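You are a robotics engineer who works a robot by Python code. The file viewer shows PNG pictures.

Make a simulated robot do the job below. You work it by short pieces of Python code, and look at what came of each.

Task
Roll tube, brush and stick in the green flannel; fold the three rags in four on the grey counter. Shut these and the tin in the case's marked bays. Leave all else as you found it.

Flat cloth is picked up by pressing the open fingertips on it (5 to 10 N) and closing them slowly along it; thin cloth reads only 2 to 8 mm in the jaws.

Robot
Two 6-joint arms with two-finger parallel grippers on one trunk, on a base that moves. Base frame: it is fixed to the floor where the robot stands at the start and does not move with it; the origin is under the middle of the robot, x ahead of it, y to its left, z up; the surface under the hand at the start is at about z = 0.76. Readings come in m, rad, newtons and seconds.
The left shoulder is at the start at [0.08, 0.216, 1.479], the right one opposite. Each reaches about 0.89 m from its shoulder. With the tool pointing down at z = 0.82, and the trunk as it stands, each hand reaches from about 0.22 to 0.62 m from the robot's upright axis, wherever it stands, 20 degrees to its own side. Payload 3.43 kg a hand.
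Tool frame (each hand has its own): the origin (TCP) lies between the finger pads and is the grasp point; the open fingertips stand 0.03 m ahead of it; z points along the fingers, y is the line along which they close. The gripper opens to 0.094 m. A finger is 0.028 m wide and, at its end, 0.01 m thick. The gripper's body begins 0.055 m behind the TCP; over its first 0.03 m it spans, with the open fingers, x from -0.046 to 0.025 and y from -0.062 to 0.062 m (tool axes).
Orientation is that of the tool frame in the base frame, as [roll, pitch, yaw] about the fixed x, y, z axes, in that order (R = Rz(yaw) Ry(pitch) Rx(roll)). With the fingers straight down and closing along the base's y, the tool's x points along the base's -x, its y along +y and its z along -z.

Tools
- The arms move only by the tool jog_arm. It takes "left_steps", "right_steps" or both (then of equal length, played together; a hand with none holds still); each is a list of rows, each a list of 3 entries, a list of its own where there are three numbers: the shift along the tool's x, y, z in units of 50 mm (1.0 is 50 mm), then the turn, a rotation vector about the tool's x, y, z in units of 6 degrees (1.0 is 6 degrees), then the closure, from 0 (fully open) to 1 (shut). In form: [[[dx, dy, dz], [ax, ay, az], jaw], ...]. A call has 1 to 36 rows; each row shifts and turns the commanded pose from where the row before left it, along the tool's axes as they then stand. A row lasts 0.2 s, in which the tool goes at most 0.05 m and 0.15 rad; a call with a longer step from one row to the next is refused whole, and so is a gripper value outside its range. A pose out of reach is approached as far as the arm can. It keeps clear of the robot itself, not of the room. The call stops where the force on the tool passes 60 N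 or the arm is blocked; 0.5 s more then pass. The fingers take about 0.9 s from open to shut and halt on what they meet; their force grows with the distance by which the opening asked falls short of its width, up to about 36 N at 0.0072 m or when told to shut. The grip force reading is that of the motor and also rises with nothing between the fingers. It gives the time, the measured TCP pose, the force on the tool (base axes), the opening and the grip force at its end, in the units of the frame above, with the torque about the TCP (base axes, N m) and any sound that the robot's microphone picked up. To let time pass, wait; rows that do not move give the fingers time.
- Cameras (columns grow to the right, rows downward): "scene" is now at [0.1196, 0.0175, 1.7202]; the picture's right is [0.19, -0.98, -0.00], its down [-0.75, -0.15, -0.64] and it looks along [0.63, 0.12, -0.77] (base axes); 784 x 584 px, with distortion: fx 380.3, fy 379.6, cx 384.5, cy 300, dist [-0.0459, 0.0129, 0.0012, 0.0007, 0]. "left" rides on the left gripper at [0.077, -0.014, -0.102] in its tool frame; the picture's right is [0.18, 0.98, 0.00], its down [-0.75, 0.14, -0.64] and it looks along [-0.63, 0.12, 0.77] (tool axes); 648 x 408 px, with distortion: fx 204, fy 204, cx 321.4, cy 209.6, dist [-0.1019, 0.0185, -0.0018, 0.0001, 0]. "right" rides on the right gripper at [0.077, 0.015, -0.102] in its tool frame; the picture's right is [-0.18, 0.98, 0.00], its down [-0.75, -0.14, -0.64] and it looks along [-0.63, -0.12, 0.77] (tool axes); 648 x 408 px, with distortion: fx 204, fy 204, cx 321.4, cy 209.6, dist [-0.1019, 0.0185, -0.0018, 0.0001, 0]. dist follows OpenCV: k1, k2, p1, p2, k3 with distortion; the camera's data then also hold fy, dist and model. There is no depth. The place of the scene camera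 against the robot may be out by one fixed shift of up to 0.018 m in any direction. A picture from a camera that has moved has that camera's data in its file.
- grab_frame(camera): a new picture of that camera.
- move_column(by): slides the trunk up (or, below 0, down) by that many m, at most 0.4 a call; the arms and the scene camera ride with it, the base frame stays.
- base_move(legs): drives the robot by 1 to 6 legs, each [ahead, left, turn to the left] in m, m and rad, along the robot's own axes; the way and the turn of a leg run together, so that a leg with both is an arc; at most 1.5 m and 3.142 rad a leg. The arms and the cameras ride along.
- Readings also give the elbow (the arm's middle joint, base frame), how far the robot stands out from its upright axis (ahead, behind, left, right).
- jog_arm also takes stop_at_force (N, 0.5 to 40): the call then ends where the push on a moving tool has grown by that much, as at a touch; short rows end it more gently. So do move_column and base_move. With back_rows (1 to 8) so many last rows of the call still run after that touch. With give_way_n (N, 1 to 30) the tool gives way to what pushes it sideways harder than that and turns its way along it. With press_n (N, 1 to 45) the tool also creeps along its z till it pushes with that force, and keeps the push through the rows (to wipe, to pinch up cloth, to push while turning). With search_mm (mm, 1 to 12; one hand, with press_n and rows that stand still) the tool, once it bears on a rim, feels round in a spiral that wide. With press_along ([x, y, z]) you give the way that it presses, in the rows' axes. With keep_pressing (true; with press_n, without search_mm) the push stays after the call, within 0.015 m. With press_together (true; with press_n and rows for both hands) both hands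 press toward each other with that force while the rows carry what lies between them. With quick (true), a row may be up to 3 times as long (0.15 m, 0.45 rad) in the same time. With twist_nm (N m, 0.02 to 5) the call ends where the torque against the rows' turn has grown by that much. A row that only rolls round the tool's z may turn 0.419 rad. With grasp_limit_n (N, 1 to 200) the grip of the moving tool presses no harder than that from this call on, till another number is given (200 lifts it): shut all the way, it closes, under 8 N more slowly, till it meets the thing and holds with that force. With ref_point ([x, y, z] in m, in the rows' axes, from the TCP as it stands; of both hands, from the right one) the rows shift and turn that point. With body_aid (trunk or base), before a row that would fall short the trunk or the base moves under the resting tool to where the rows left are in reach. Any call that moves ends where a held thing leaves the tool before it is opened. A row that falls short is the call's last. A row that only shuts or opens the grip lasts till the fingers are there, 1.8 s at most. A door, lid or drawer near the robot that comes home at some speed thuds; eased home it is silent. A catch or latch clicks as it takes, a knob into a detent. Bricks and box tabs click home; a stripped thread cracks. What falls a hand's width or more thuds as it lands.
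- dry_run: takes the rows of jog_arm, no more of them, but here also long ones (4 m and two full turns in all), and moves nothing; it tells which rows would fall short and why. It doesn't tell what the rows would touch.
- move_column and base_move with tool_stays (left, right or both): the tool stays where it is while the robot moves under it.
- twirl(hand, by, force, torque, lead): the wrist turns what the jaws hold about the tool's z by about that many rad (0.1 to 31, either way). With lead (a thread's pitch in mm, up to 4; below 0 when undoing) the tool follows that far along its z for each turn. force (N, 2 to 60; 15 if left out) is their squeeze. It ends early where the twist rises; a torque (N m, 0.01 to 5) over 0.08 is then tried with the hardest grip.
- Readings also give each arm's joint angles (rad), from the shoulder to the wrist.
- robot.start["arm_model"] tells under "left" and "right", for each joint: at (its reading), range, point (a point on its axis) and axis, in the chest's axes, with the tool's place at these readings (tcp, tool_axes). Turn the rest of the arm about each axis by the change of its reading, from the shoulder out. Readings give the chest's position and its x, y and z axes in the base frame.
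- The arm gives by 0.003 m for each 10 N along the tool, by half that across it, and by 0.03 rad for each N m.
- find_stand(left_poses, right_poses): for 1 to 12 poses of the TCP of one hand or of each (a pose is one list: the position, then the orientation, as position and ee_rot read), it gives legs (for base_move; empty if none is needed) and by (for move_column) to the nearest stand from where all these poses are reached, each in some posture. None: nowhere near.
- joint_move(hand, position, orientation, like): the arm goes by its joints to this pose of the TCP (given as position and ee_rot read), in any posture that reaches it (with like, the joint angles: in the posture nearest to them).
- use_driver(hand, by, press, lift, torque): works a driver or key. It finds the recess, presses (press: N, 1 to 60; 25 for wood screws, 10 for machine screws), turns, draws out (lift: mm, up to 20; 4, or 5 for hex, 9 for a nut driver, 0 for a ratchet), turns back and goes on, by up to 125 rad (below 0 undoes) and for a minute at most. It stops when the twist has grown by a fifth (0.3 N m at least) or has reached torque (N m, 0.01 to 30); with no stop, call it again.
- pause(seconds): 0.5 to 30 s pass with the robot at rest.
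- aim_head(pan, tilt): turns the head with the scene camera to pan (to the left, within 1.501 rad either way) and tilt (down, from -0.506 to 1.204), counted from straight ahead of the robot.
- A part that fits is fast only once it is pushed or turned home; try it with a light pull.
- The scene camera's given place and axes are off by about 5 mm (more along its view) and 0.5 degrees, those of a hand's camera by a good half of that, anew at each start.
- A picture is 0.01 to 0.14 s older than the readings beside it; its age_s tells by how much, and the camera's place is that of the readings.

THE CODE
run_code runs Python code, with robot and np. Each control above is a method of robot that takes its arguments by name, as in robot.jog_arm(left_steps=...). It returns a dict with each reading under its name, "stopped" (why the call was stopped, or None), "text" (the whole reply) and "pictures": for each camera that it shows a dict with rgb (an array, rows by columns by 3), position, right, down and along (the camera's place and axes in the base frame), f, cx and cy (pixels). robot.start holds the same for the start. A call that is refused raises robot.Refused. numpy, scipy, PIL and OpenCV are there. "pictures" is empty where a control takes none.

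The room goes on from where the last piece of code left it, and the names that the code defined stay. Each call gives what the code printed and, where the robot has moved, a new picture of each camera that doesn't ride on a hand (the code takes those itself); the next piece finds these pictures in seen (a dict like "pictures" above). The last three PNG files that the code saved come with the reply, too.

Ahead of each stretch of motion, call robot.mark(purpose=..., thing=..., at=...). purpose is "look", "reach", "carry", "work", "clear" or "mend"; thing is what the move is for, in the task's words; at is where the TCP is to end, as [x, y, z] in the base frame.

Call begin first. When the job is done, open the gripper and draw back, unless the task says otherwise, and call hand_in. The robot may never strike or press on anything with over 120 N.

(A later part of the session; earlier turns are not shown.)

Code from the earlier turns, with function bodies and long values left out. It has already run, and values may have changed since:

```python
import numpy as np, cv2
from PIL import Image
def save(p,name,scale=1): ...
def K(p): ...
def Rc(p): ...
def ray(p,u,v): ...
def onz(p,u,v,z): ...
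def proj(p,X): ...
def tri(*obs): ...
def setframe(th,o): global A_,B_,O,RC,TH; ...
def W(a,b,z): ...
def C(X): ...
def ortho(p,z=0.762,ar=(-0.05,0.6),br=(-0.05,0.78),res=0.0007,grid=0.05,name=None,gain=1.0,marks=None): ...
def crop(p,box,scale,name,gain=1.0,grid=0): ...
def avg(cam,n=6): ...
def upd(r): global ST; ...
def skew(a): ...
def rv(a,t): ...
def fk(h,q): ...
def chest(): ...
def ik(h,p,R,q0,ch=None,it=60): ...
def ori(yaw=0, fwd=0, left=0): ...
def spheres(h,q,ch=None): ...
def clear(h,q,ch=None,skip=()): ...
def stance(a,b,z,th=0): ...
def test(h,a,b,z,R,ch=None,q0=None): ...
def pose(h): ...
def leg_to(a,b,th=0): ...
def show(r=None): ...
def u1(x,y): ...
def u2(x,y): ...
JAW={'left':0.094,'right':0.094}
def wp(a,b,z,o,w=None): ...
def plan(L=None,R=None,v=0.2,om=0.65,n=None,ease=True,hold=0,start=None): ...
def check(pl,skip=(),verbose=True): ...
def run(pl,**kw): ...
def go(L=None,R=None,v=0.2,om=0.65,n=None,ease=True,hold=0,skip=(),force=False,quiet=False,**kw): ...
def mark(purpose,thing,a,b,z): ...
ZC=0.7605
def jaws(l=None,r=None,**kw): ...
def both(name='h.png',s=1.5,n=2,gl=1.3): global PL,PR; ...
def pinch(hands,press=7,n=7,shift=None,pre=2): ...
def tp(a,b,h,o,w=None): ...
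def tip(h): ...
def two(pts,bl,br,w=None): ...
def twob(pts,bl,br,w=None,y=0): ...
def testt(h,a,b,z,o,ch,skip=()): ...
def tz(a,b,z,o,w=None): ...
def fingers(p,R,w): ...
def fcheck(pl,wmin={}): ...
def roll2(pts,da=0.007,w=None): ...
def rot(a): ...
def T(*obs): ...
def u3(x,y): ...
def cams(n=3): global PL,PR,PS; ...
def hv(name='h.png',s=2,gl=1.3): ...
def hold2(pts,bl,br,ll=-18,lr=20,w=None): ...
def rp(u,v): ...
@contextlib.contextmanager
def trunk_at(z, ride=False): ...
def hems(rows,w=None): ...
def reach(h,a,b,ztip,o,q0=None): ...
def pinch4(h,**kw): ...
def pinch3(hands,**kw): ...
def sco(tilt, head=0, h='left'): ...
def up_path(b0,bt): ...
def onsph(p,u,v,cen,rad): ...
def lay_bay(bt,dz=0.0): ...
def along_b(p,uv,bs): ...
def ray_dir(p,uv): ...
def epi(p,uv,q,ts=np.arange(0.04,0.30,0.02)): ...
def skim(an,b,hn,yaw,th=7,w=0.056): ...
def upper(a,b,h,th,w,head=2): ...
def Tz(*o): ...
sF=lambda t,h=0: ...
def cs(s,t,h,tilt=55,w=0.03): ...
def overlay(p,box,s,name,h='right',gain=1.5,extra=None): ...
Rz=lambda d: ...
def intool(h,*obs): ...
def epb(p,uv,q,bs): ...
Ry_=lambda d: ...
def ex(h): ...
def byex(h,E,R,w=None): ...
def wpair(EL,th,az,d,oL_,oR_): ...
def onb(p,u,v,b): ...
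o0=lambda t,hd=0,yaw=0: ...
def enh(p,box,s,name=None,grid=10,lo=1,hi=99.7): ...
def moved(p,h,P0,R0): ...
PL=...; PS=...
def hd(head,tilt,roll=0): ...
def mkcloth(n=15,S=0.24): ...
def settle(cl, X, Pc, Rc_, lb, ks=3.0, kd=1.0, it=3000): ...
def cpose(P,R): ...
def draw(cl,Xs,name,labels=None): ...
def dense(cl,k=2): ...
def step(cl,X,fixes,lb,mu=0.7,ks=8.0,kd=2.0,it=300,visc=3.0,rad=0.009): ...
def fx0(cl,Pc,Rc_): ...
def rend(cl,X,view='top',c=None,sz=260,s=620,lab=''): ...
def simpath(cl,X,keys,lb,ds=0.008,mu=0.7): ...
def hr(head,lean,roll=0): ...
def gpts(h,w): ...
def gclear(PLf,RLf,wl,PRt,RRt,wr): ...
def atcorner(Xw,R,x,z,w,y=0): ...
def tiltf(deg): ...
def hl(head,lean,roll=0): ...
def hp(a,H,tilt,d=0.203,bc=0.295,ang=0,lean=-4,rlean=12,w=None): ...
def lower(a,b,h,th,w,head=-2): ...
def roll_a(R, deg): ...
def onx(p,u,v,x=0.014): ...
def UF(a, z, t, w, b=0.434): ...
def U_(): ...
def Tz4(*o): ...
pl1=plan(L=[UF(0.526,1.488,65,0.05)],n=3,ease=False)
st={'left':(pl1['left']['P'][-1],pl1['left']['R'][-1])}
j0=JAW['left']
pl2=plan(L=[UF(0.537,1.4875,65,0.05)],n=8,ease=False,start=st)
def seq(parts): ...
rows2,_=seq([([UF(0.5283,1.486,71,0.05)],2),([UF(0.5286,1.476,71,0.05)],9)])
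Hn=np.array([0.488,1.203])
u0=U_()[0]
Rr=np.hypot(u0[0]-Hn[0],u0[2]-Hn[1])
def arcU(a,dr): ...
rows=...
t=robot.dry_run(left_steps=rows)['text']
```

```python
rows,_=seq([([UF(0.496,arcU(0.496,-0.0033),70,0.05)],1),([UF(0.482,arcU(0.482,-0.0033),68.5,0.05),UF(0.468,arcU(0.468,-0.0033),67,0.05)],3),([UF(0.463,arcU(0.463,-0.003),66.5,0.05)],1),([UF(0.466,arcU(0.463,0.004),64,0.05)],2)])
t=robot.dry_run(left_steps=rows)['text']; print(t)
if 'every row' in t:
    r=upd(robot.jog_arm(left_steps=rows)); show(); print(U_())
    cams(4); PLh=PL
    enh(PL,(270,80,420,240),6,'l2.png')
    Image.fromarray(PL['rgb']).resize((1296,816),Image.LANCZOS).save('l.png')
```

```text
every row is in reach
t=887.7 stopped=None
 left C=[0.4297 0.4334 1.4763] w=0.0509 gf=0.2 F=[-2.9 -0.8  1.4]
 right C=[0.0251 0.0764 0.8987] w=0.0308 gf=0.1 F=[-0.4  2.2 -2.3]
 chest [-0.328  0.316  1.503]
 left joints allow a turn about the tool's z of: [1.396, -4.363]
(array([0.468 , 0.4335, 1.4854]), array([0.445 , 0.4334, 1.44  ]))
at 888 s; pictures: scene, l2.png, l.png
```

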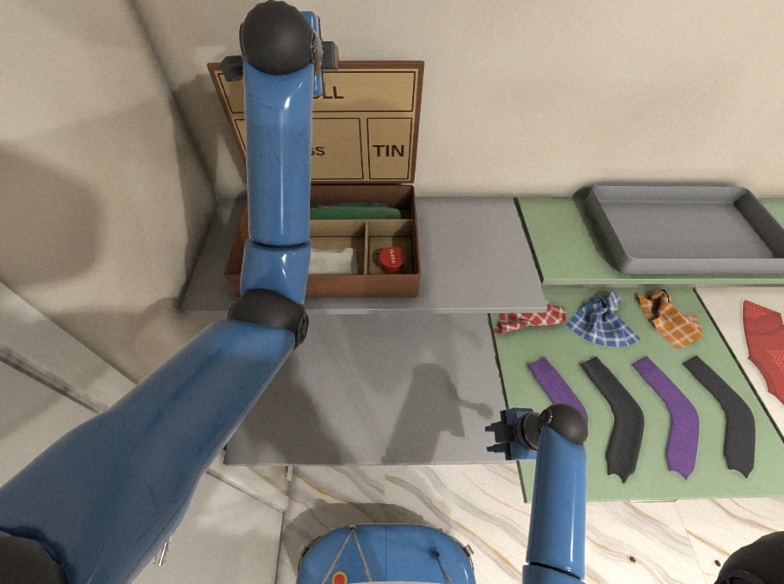

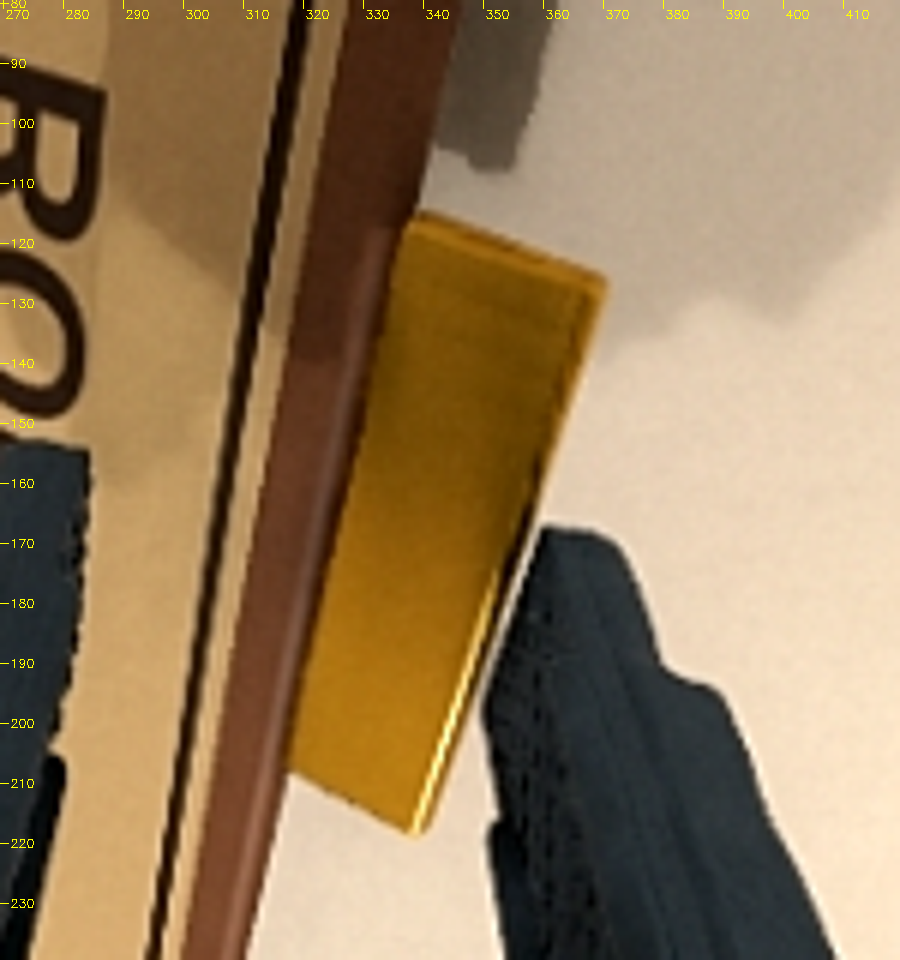

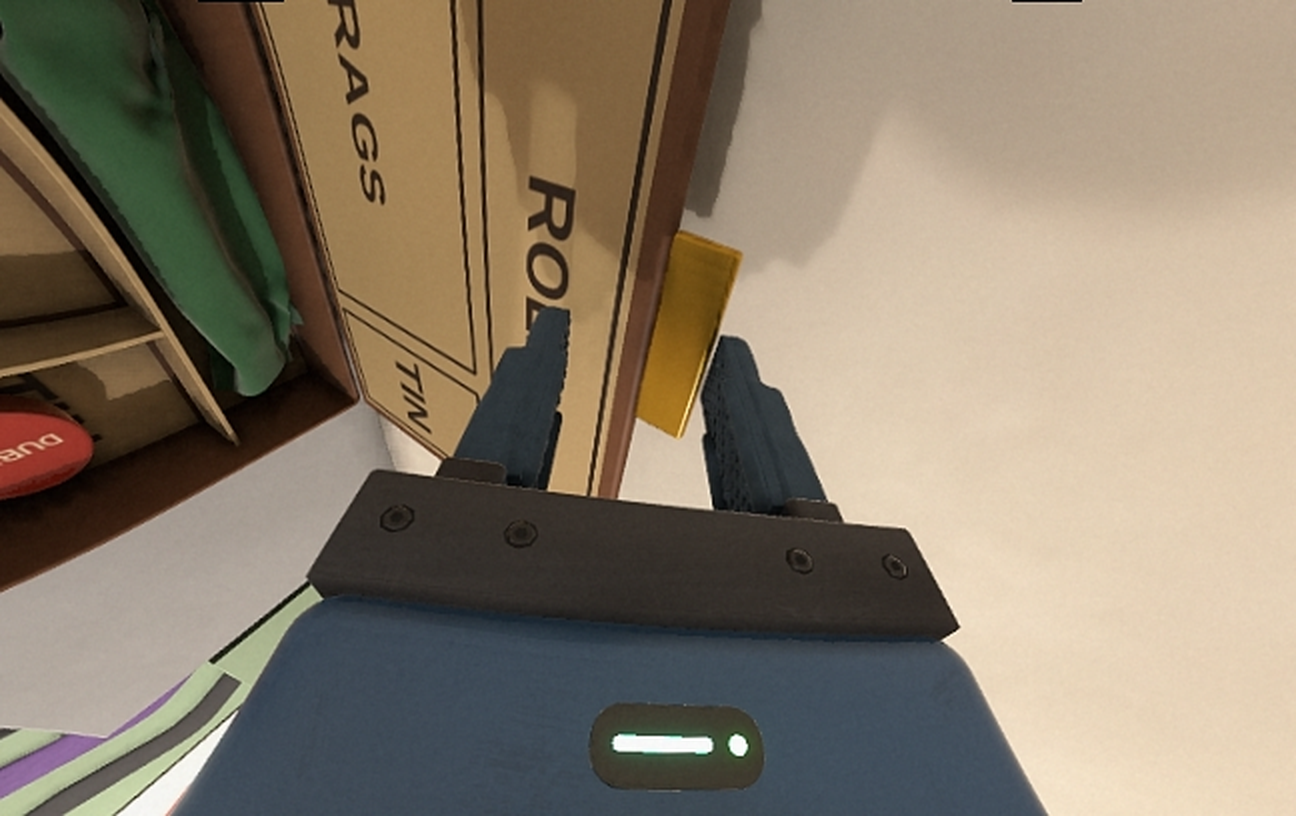

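```python
def LP(th,t,w,r=0.267,n=0.002,b=0.435):
    th=np.radians(th); p=Hn+r*np.array([-np.cos(th),np.sin(th)])+n*np.array([np.sin(th),np.cos(th)])
    return tz(p[0],b,p[1],sco(t,0),w)
mark('work','case lid',0.19,0.435,1.212)
L=[UF(0.480,1.488,56,0.042),LP(85.3,44,0.032,n=0.003),LP(80,44,0.028),LP(72,48,0.025),LP(63,53,0.023),LP(54,57,0.021),LP(45,60,0.02),LP(38,62,0.02)]
pl=plan(L=L,v=0.10,om=0.5)
ok=check(pl,skip=('lid',))
t=robot.dry_run(left_steps=pl['left']['rows'])['text']; print(t)
if ok and 'every row' in t:
    r=run(pl); show(); print(U_())
    cams(4); PLi=PL
    enh(PL,(270,80,420,240),6,'l2.png')
    Image.fromarray(PL['rgb']).resize((1296,816),Image.LANCZOS).save('l.png')
```

```text
left rows 16 ikerr 0.0000@2 clear (0.082, 'body-wall', 4) dq 0.13 qend [-0.3   0.45  2.34 -0.26 -1.73 -1.47]
arm-arm (0.292, 'upper', 'upper', 16)
every row is in reach
t=891.4 stopped=None
 left C=[0.2517 0.4356 1.3842] w=0.0192 gf=0.8 F=[-1.6 -0.8  3.1]
 right C=[0.0251 0.0765 0.8985] w=0.0308 gf=0.2 F=[-0.4  2.2 -2.3]
 chest [-0.327  0.316  1.503]
 left joints allow a turn about the tool's z of: [1.396, -4.363]
(array([0.2827, 0.4355, 1.3785]), array([0.2736, 0.4355, 1.3616]))
at 891 s; pictures: scene, l2.png, l.png
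```

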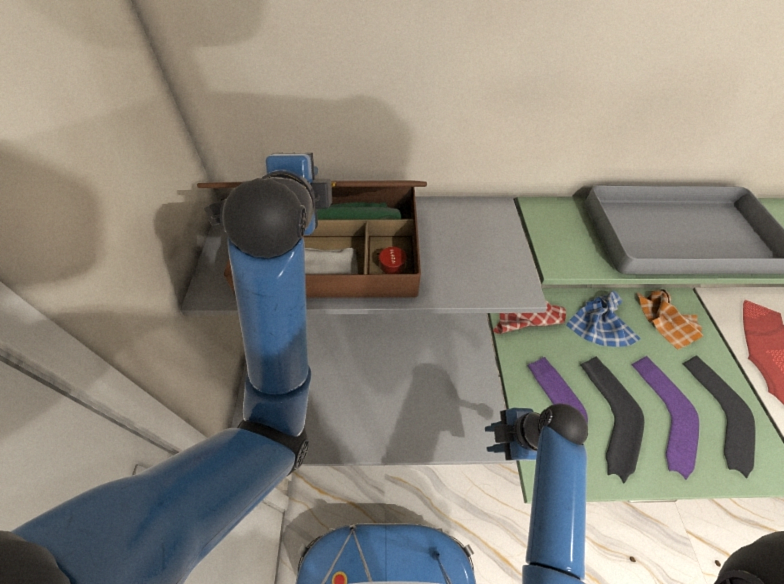

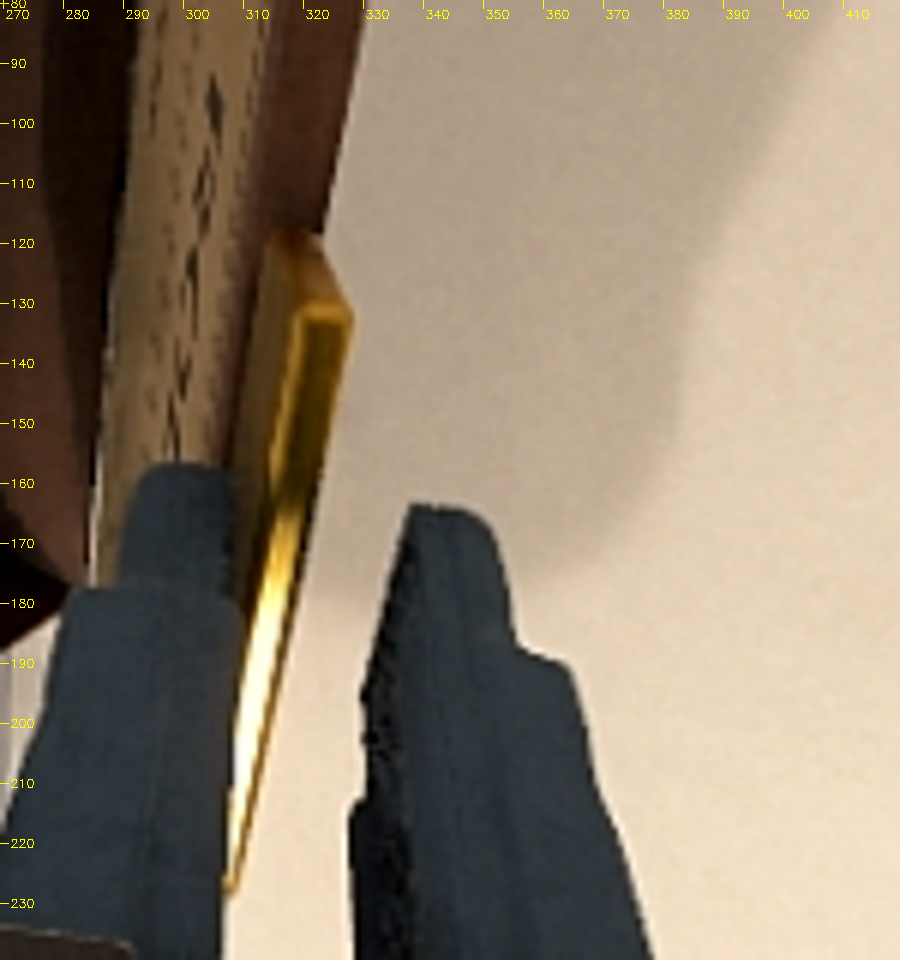

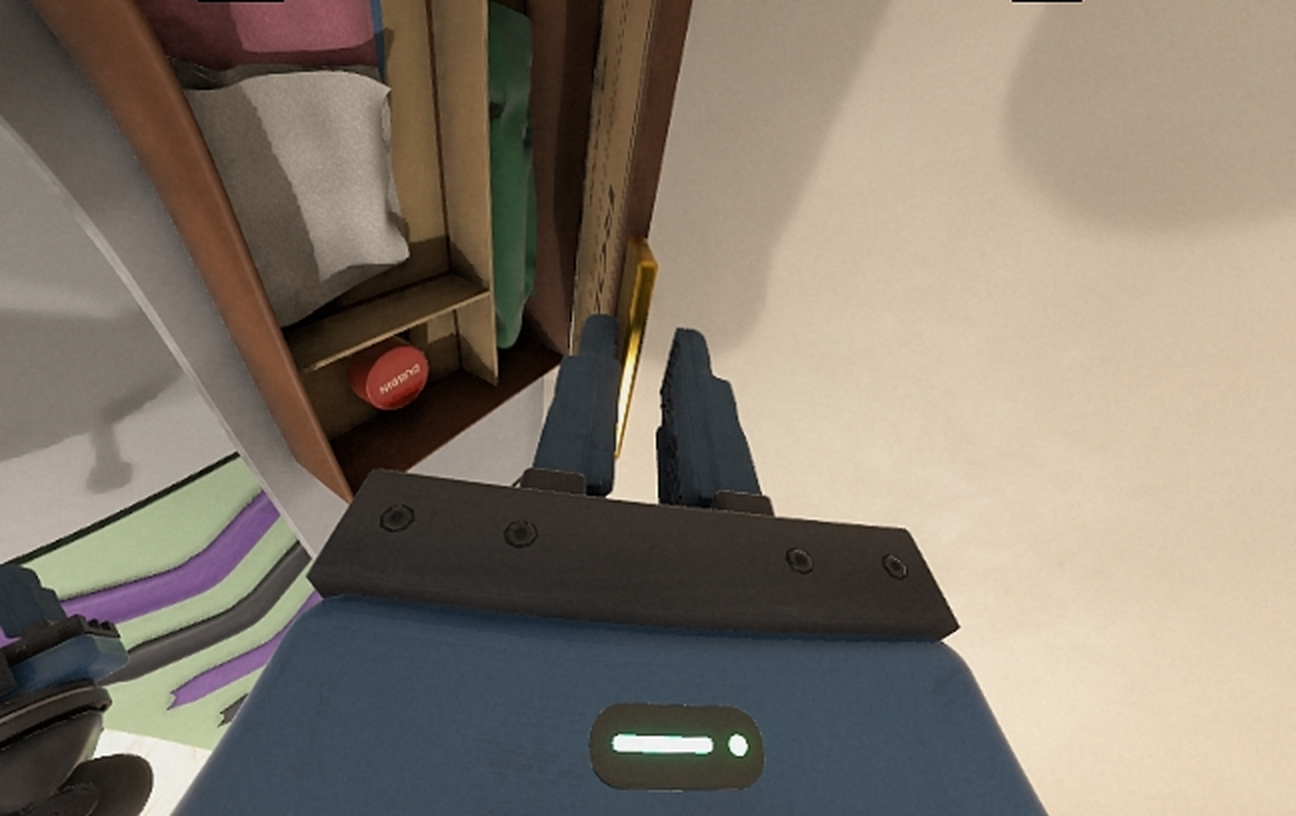

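```python
P_,R_=pose('left')
x=0.4757-C(P_)[1]
for nm,(u,v) in dict(front_low=(319.5,132),front_up=(328,132.5),base_low=(315.5,118.5)).items():
    X=onx(PLi,u,v,x); c=C(P_+R_@X); print(nm,X,c.round(4),np.hypot(c[0]-Hn[0],c[2]-Hn[1]).round(4))
X=onx(PLi,307.8,228.5,x-0.08); c=C(P_+R_@X); print('far',X,c.round(4),np.hypot(c[0]-Hn[0],c[2]-Hn[1]).round(4))
print('case front rim',[C(onz(PLi,u,v,1.203)).round(4) for u,v in((100,80),(150,205),(170,240))])
print([C(onz(PS,u,v,1.203)).round(4) for u,v in((350,274.5),(400,274.5))])
Image.fromarray(PL['rgb']).resize((1296,816),Image.LANCZOS).save('l.png')
enh(PLi,(0,0,300,260),4,'l2.png')
```

```text
front_low [ 0.0401 -0.0081  0.0081] [0.2552 0.4757 1.3732] 0.2884
front_up [ 0.0401 -0.0034  0.0099] [0.259  0.4757 1.3765] 0.2873
base_low [ 0.0401 -0.0108  0.0319] [0.275  0.4756 1.3597] 0.2644
far [-0.0399 -0.0031  0.0144] [0.2627 0.3957 1.3747] 0.2833
case front rim [array([0.2235, 0.4714, 1.203 ]), array([0.2219, 0.3516, 1.203 ]), array([0.226 , 0.2898, 1.203 ])]
[array([0.2263, 0.3796, 1.203 ]), array([0.2264, 0.2889, 1.203 ])]
at 891 s; pictures: l.png, l2.png
```

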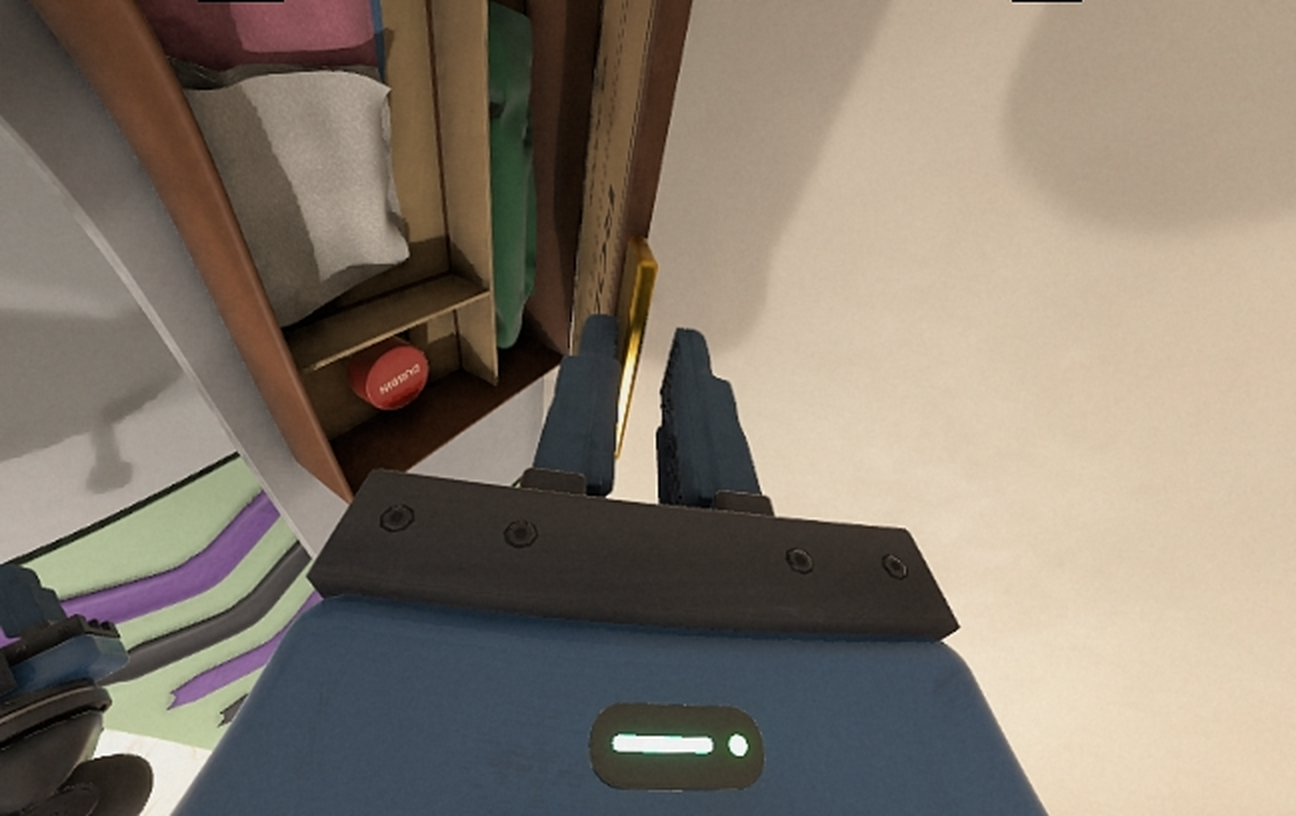

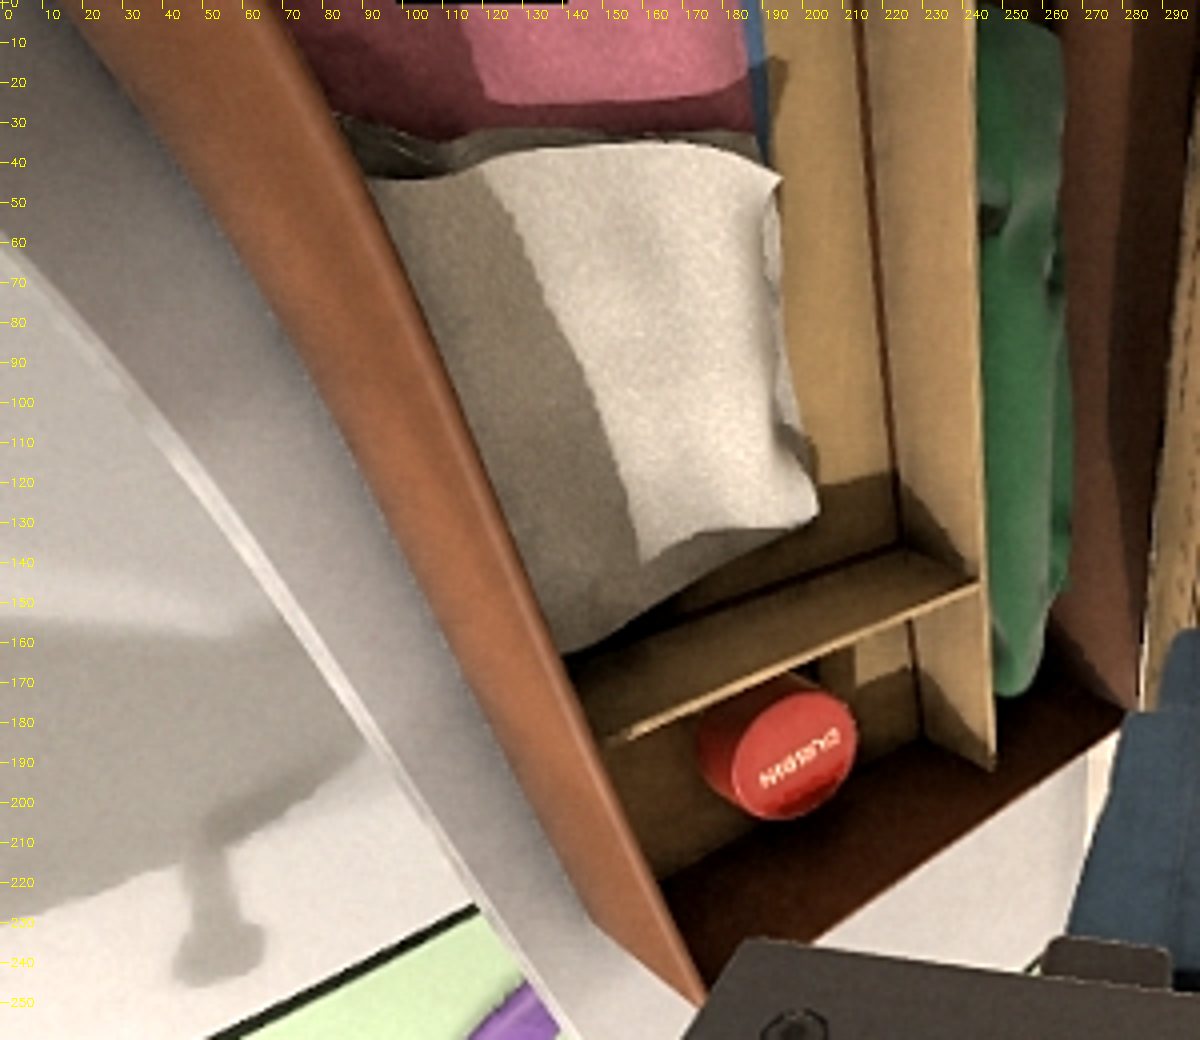

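```python
L=[LP(28,66,0.02,r=0.268),LP(18,70,0.02,r=0.2695),LP(9,74,0.02,r=0.271),LP(4.5,75,0.02,r=0.2712)]
pl=plan(L=L,v=0.10,om=0.5)
ok=check(pl,skip=('lid',))
st={'left':(pl['left']['P'][-1],pl['left']['R'][-1])}
pl2=plan(L=[LP(0.3,75,0.02,r=0.2712)],n=5,ease=False,start=st)
rows=pl['left']['rows']+pl2['left']['rows']
t=robot.dry_run(left_steps=rows)['text']; print(t)
if ok and 'every row' in t:
    r=upd(robot.jog_arm(left_steps=rows)); JAW['left']=0.02; show(); print(U_())
    cams(4); PLj=PL
    enh(PL,(240,60,400,240),5.5,'l2.png')
    Image.fromarray(PL['rgb']).resize((1296,816),Image.LANCZOS).save('l.png')
```

```text
left rows 10 ikerr 0.0000@8 clear (0.096, 'upper-handle', 9) dq 0.11 qend [-0.39 -0.17  2.34 -0.47 -0.93 -1.17]
arm-arm (0.287, 'upper', 'upper', 5)
every row is in reach
t=894.7 stopped=None
 left C=[0.1879 0.4353 1.2139] w=0.0190 gf=0.0 F=[-2.1 -1.2  7. ]
 right C=[0.0251 0.0765 0.8985] w=0.0308 gf=0.0 F=[-0.4  2.2 -2.3]
 chest [-0.327  0.316  1.503]
 left joints allow a turn about the tool's z of: [1.745, -4.014]
(array([0.2193, 0.4354, 1.2152]), array([0.2144, 0.4355, 1.1969]))
at 895 s; pictures: scene, l2.png, l.png
```

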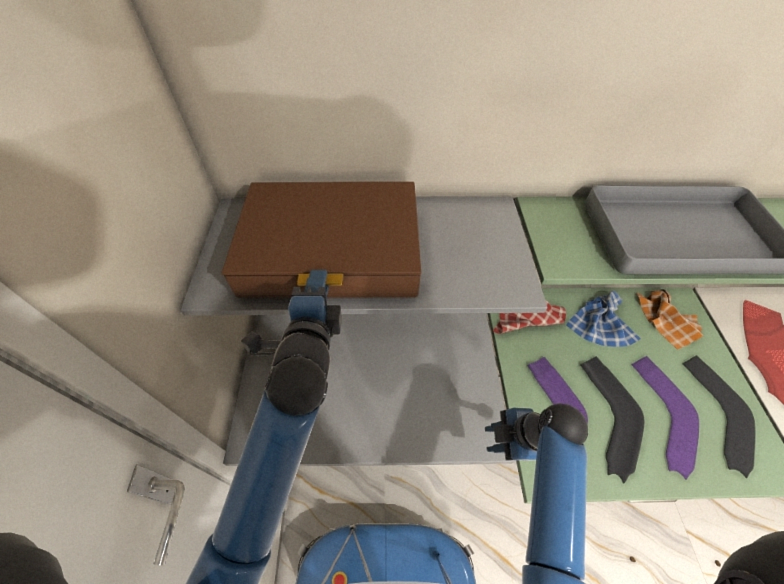

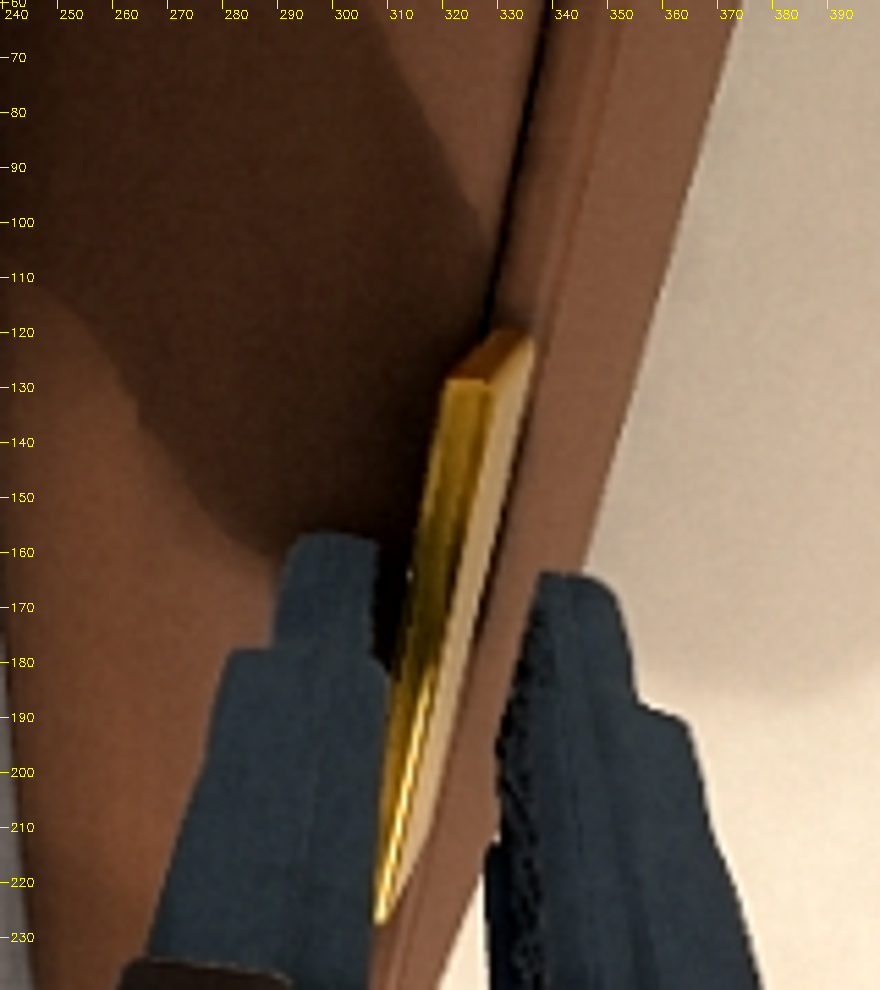

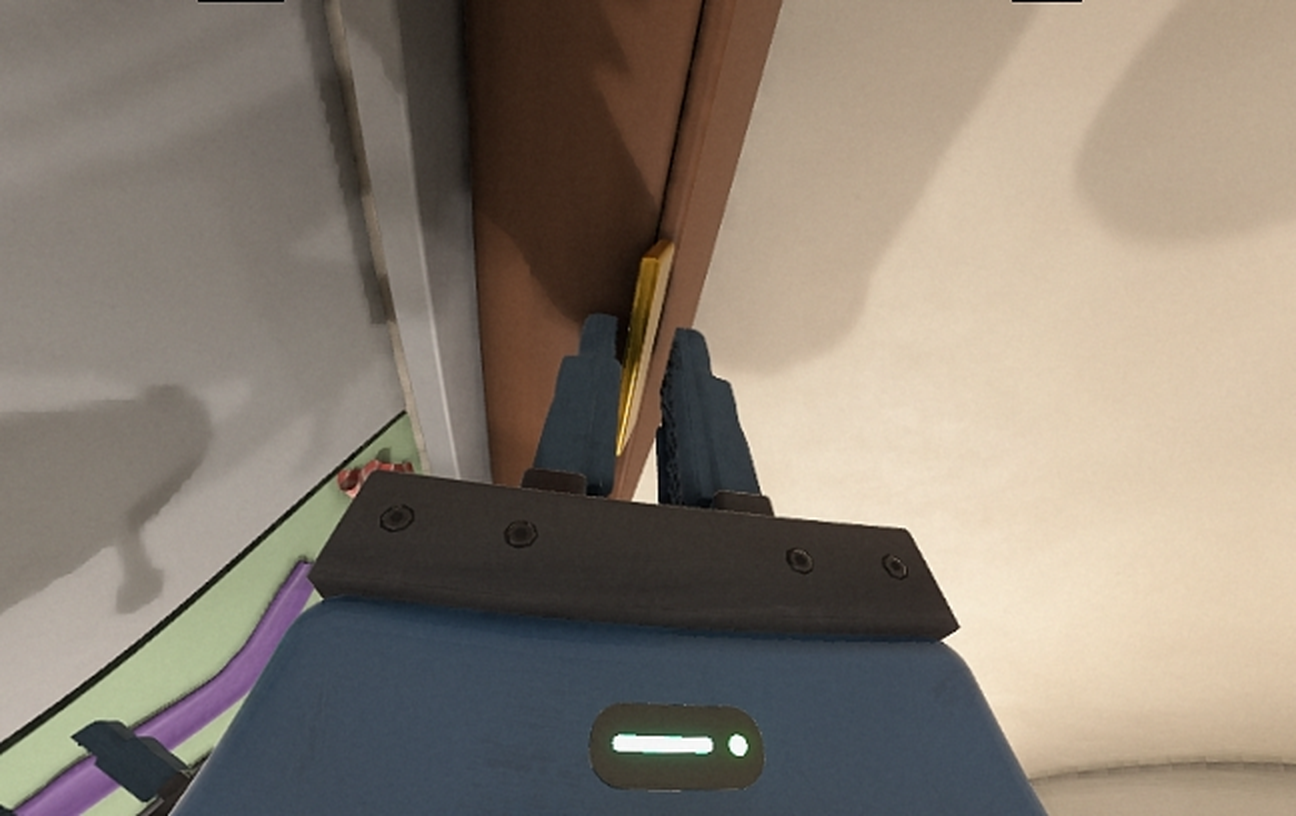

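```python
c=tip('left')+[0,0,ZC]; print(c)
rows,_=seq([([tz(c[0],c[1],c[2]-0.006,sco(75,0),0.02)],2),([tz(c[0],c[1],c[2]-0.018,sco(75,0),0.02)],8)])
t=robot.dry_run(left_steps=rows)['text']; print(t)
if 'every row' in t:
    r=upd(robot.jog_arm(left_steps=rows,stop_at_force=9)); show(); print(U_())
    cams(4); PLk=PL
    enh(PL,(260,40,420,240),5,'l2.png')
    enh(PS,(210,165,440,305),5,'s.png')
```

```text
[0.2169 0.4355 1.206 ]
every row is in reach
t=897.0 stopped=stopped in row 9 (left hand): the force on the tool changed by as much as was asked; the commanded pose now lies on the row's line, as far along as the tool got
 left C=[0.1884 0.4362 1.2062] w=0.0195 gf=1.7 F=[-2.2 -0.7  6.8]
 right C=[0.0251 0.0765 0.8986] w=0.0308 gf=0.0 F=[-2.   1.7 -2.6]
 chest [-0.328  0.317  1.503]
 left joints allow a turn about the tool's z of: [1.745, -4.014]
 stopped in row 9 (left hand): the force on the tool changed by as much as was asked; the commanded pose now lies on the row's line, as far along as the tool got
(array([0.2198, 0.4361, 1.2085]), array([0.2152, 0.4361, 1.1896]))
at 897 s; pictures: scene, l2.png, s.png
```

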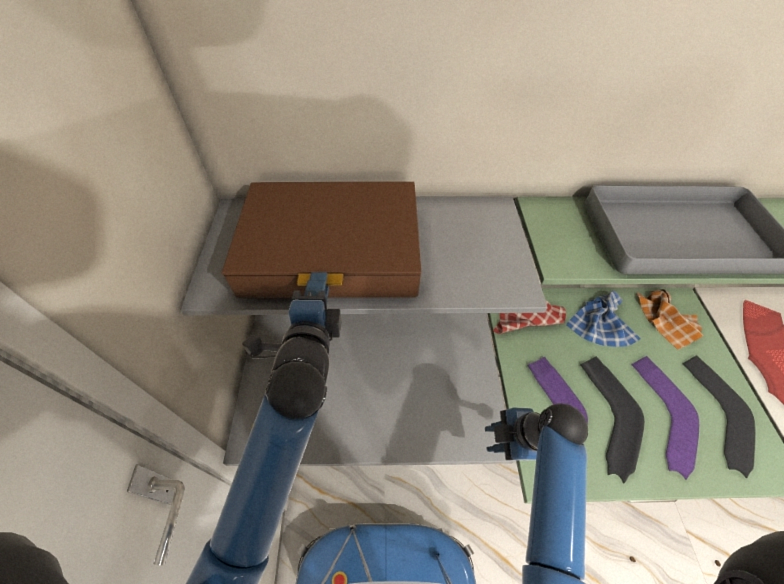

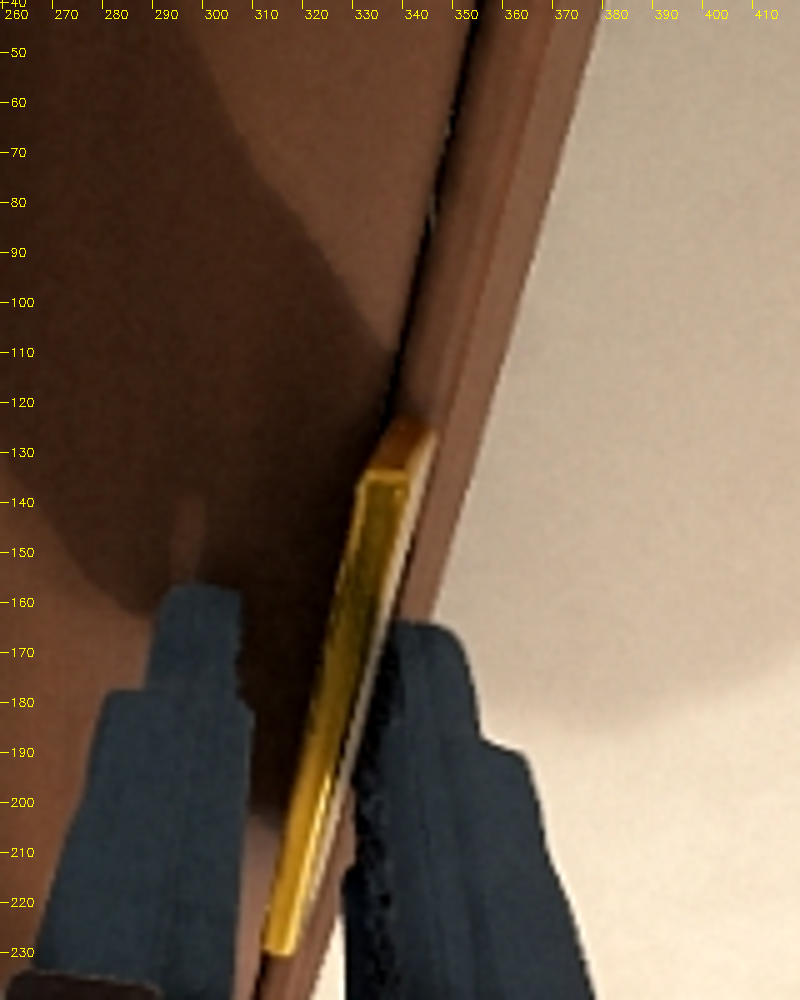

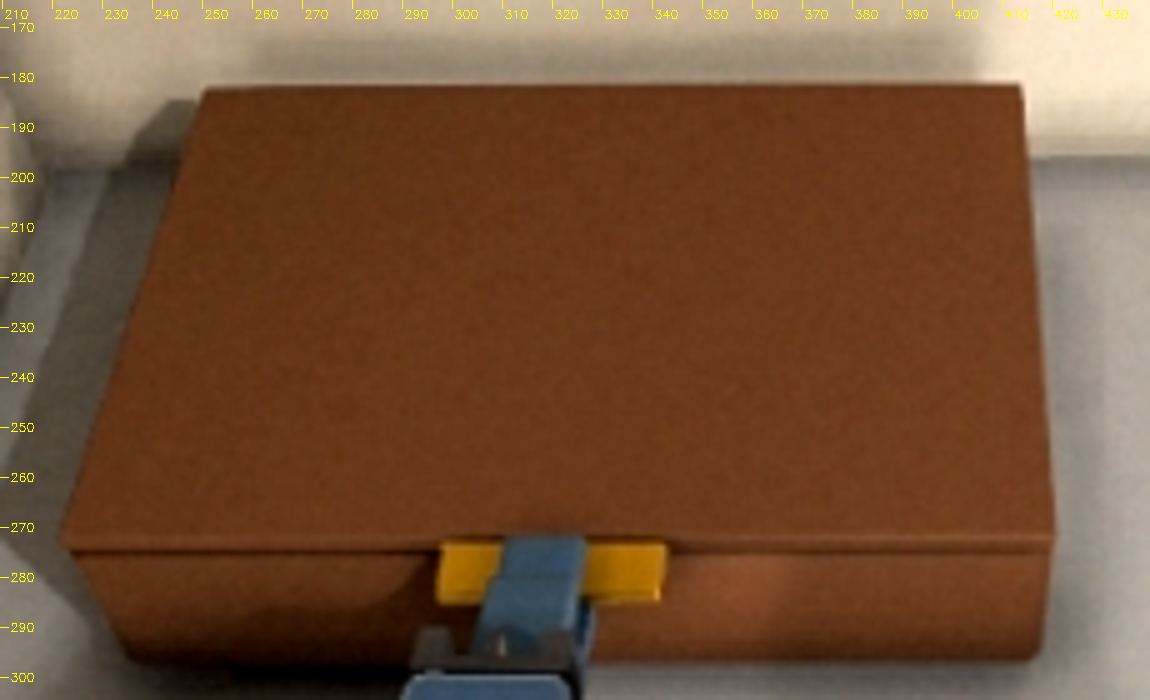

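```python
P_,R_=pose('left')
d=(R_.T@np.array([0,0,-1.0])).round(4).tolist(); print(d)
jw=1-0.02/0.094; z=[0,0,0]
r=upd(robot.jog_arm(left_steps=[[z,z,jw]]*4,press_n=32,press_along=d,keep_pressing=True)); show(); print(U_())
cams(4); PLl=PL
a1=enh(PLk,(310,20,390,140),7); a2=enh(PLl,(310,20,390,140),7)
Image.fromarray(np.hstack([np.array(a1),np.array(a2)]).astype(np.uint8)).save('l2.png')
enh(PS,(210,165,440,305),5,'s.png')
```

```text
[0.0, -0.9711, 0.2389]
t=898.4 stopped=None
 left C=[0.1879 0.4361 1.2031] w=0.0236 gf=12.6 F=[ 1.9  0.6 29. ]
 right C=[0.0238 0.0765 0.8988] w=0.0308 gf=0.1 F=[-1.3  2.  -3.2]
 chest [-0.33   0.316  1.503]
 left joints allow a turn about the tool's z of: [1.92, -4.014]
(array([0.2198, 0.436 , 1.2083]), array([0.2148, 0.4359, 1.1852]))
at 898 s; pictures: scene, l2.png, s.png
```

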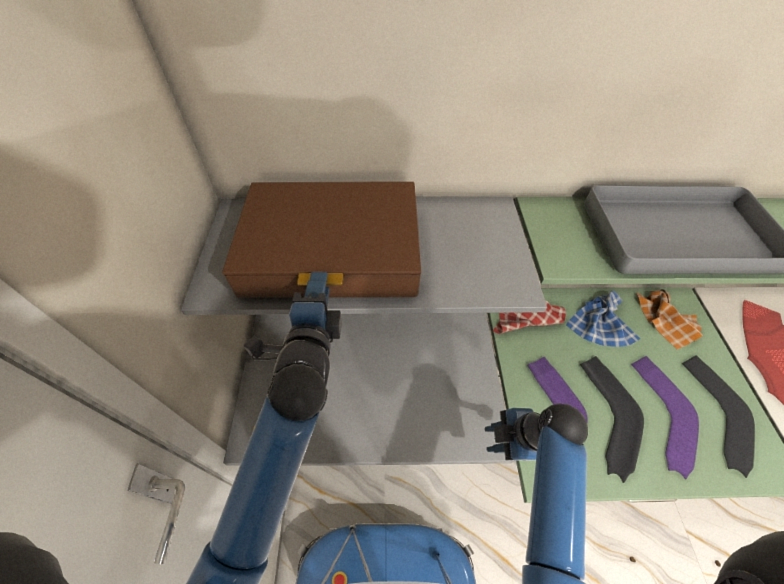

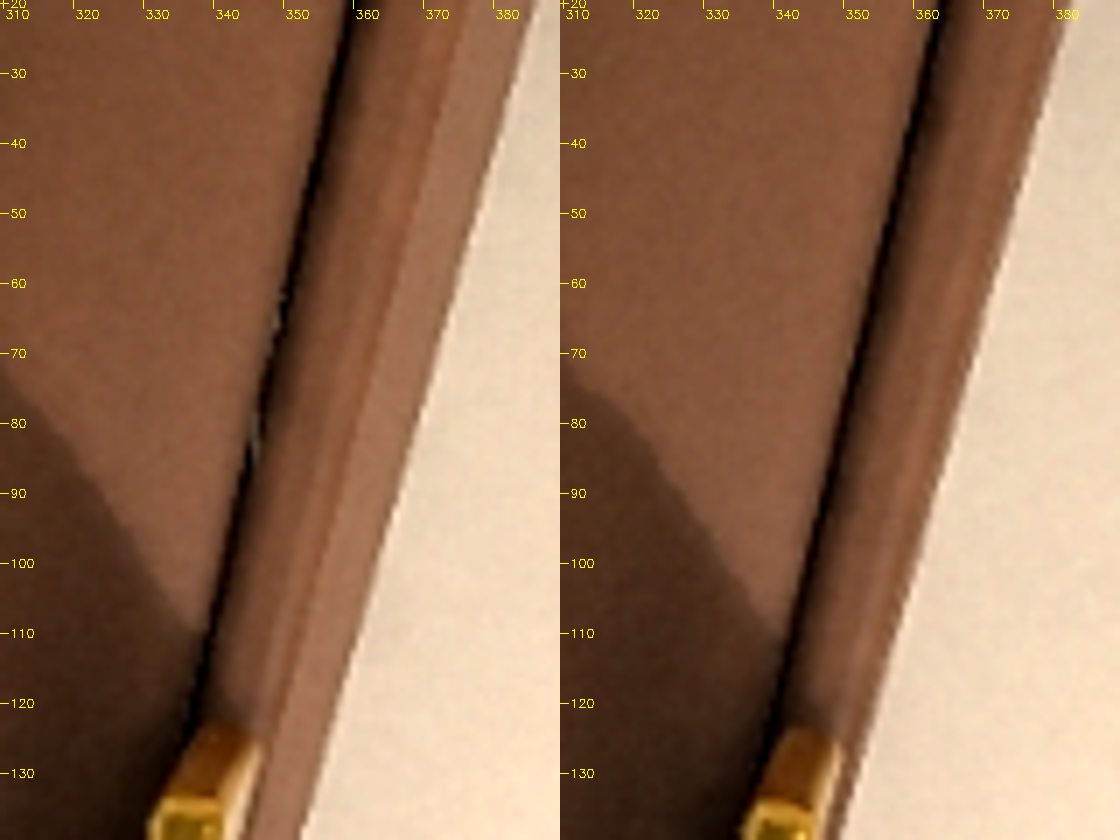

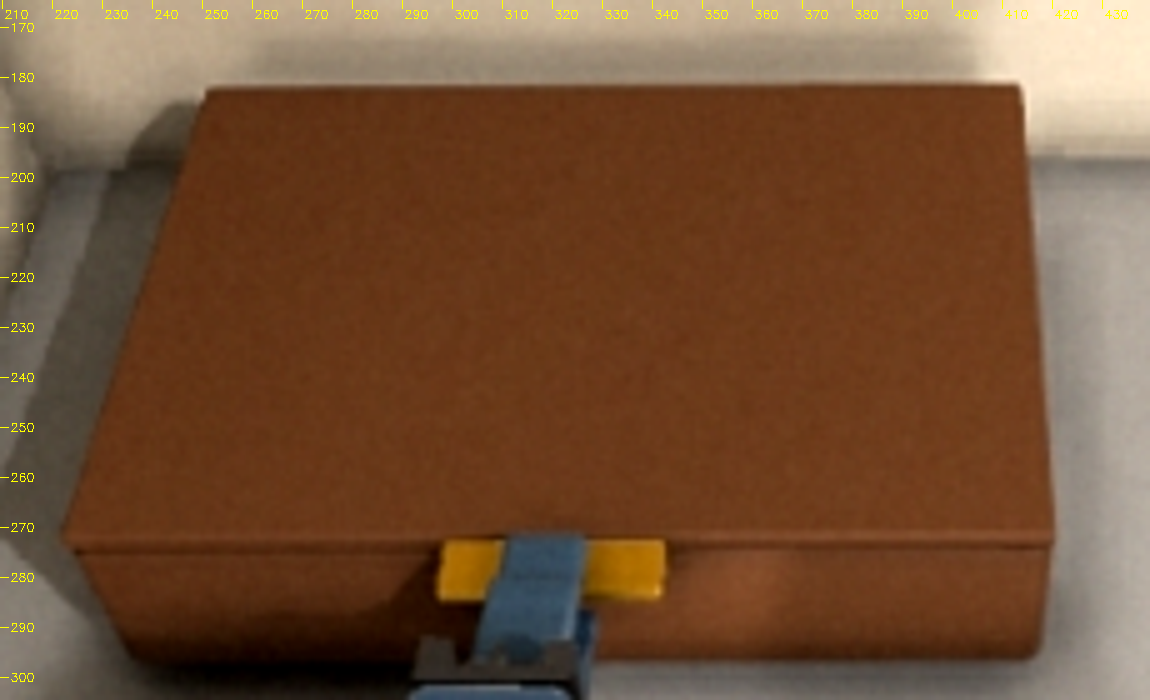

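```python
def ona(p,u,v,a):
    o,d=ray(p,u,v); X=o+d*(a-C(o)[0])/(RC.T@d)[0]; return C(X).round(4)
print('lid top back',ona(PLk,379,50,0.486),'front',ona(PLk,368.5,50,0.226))
mark('clear','case lid',0.05,0.40,1.19)
mark('clear','case lid',0.061,0.41,1.198)
JAW['left']=0.02
c=tip('left')+[0,0,ZC]; print(c)
first=[[[0,0,0],[0,0,0],1-0.046/0.094]]
JAW['left']=0.046
L=[tz(c[0]-0.03,c[1],c[2]+0.003,sco(74,0),0.05),tz(0.14,0.425,1.197,sco(71,0),0.075),tz(0.09,0.41,1.185,sco(65,0),0.094)]
Pr,Rr_=pose('right')
Rl=[(Pr,Rr_,0.045),(Pr,Rr_,0.07),(Pr,Rr_,0.094)]
pl=plan(L=L,R=Rl,v=0.12)
ok=check(pl)
jr=1-JAW['right']/0.094
rl=first+pl['left']['rows']; rr=[[[0,0,0],[0,0,0],jr]]+pl['right']['rows']
t=robot.dry_run(left_steps=rl)['text']; print(t)
if ok and 'every row' in t:
    r=upd(robot.jog_arm(left_steps=first)); show(); print(U_())
    r=run(pl); show(); print(U_())
    cams(4)
    Image.fromarray(PL['rgb']).resize((1296,816),Image.LANCZOS).save('l.png')
    enh(PS,(210,165,440,305),5,'s.png')
```

```text
lid top back [0.486  0.5283 1.2098] front [0.226  0.5176 1.2089]
[0.2173 0.436  1.1968]
left rows 7 ikerr 0.0000@3 clear (0.041, 'upper-lwall', 7) dq 0.09 qend [-0.77 -0.43  2.52 -0.74 -1.21 -0.87]
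right rows 7 ikerr 0.0000@0 clear (0.156, 'body-shelf', 0) dq 0.00 qend [ 0.33 -0.28  1.8   0.32 -1.45 -1.95]
arm-arm (0.234, 'fore', 'upper', 7)
every row is in reach
t=899.0 stopped=None
 left C=[0.1856 0.4361 1.1933] w=0.0462 gf=2.4 F=[-4.9 -0.2  9.9]
 right C=[0.024  0.0766 0.8992] w=0.0308 gf=0.2 F=[-1.3  0.5 -1.6]
 chest [-0.329  0.317  1.502]
 left joints allow a turn about the tool's z of: [1.92, -4.014]
(array([0.2202, 0.4359, 1.2085]), array([0.2091, 0.436 , 1.1637]))
t=900.8 stopped=None
 left C=[0.0634 0.4095 1.1907] w=0.0940 gf=0.1 F=[-0.4  0.4  3.7]
 right C=[0.0251 0.0764 0.898 ] w=0.0940 gf=0.1 F=[-2.2 -0.7 -2.8]
 chest [-0.327  0.316  1.503]
 left joints allow a turn about the tool's z of: [2.094, -3.84]
 right joints allow a turn about the tool's z of: [4.887, -1.047]
(array([0.1117, 0.4095, 1.2186]), array([0.0684, 0.41  , 1.1352]))
at 901 s; pictures: scene, l.png, s.png
```

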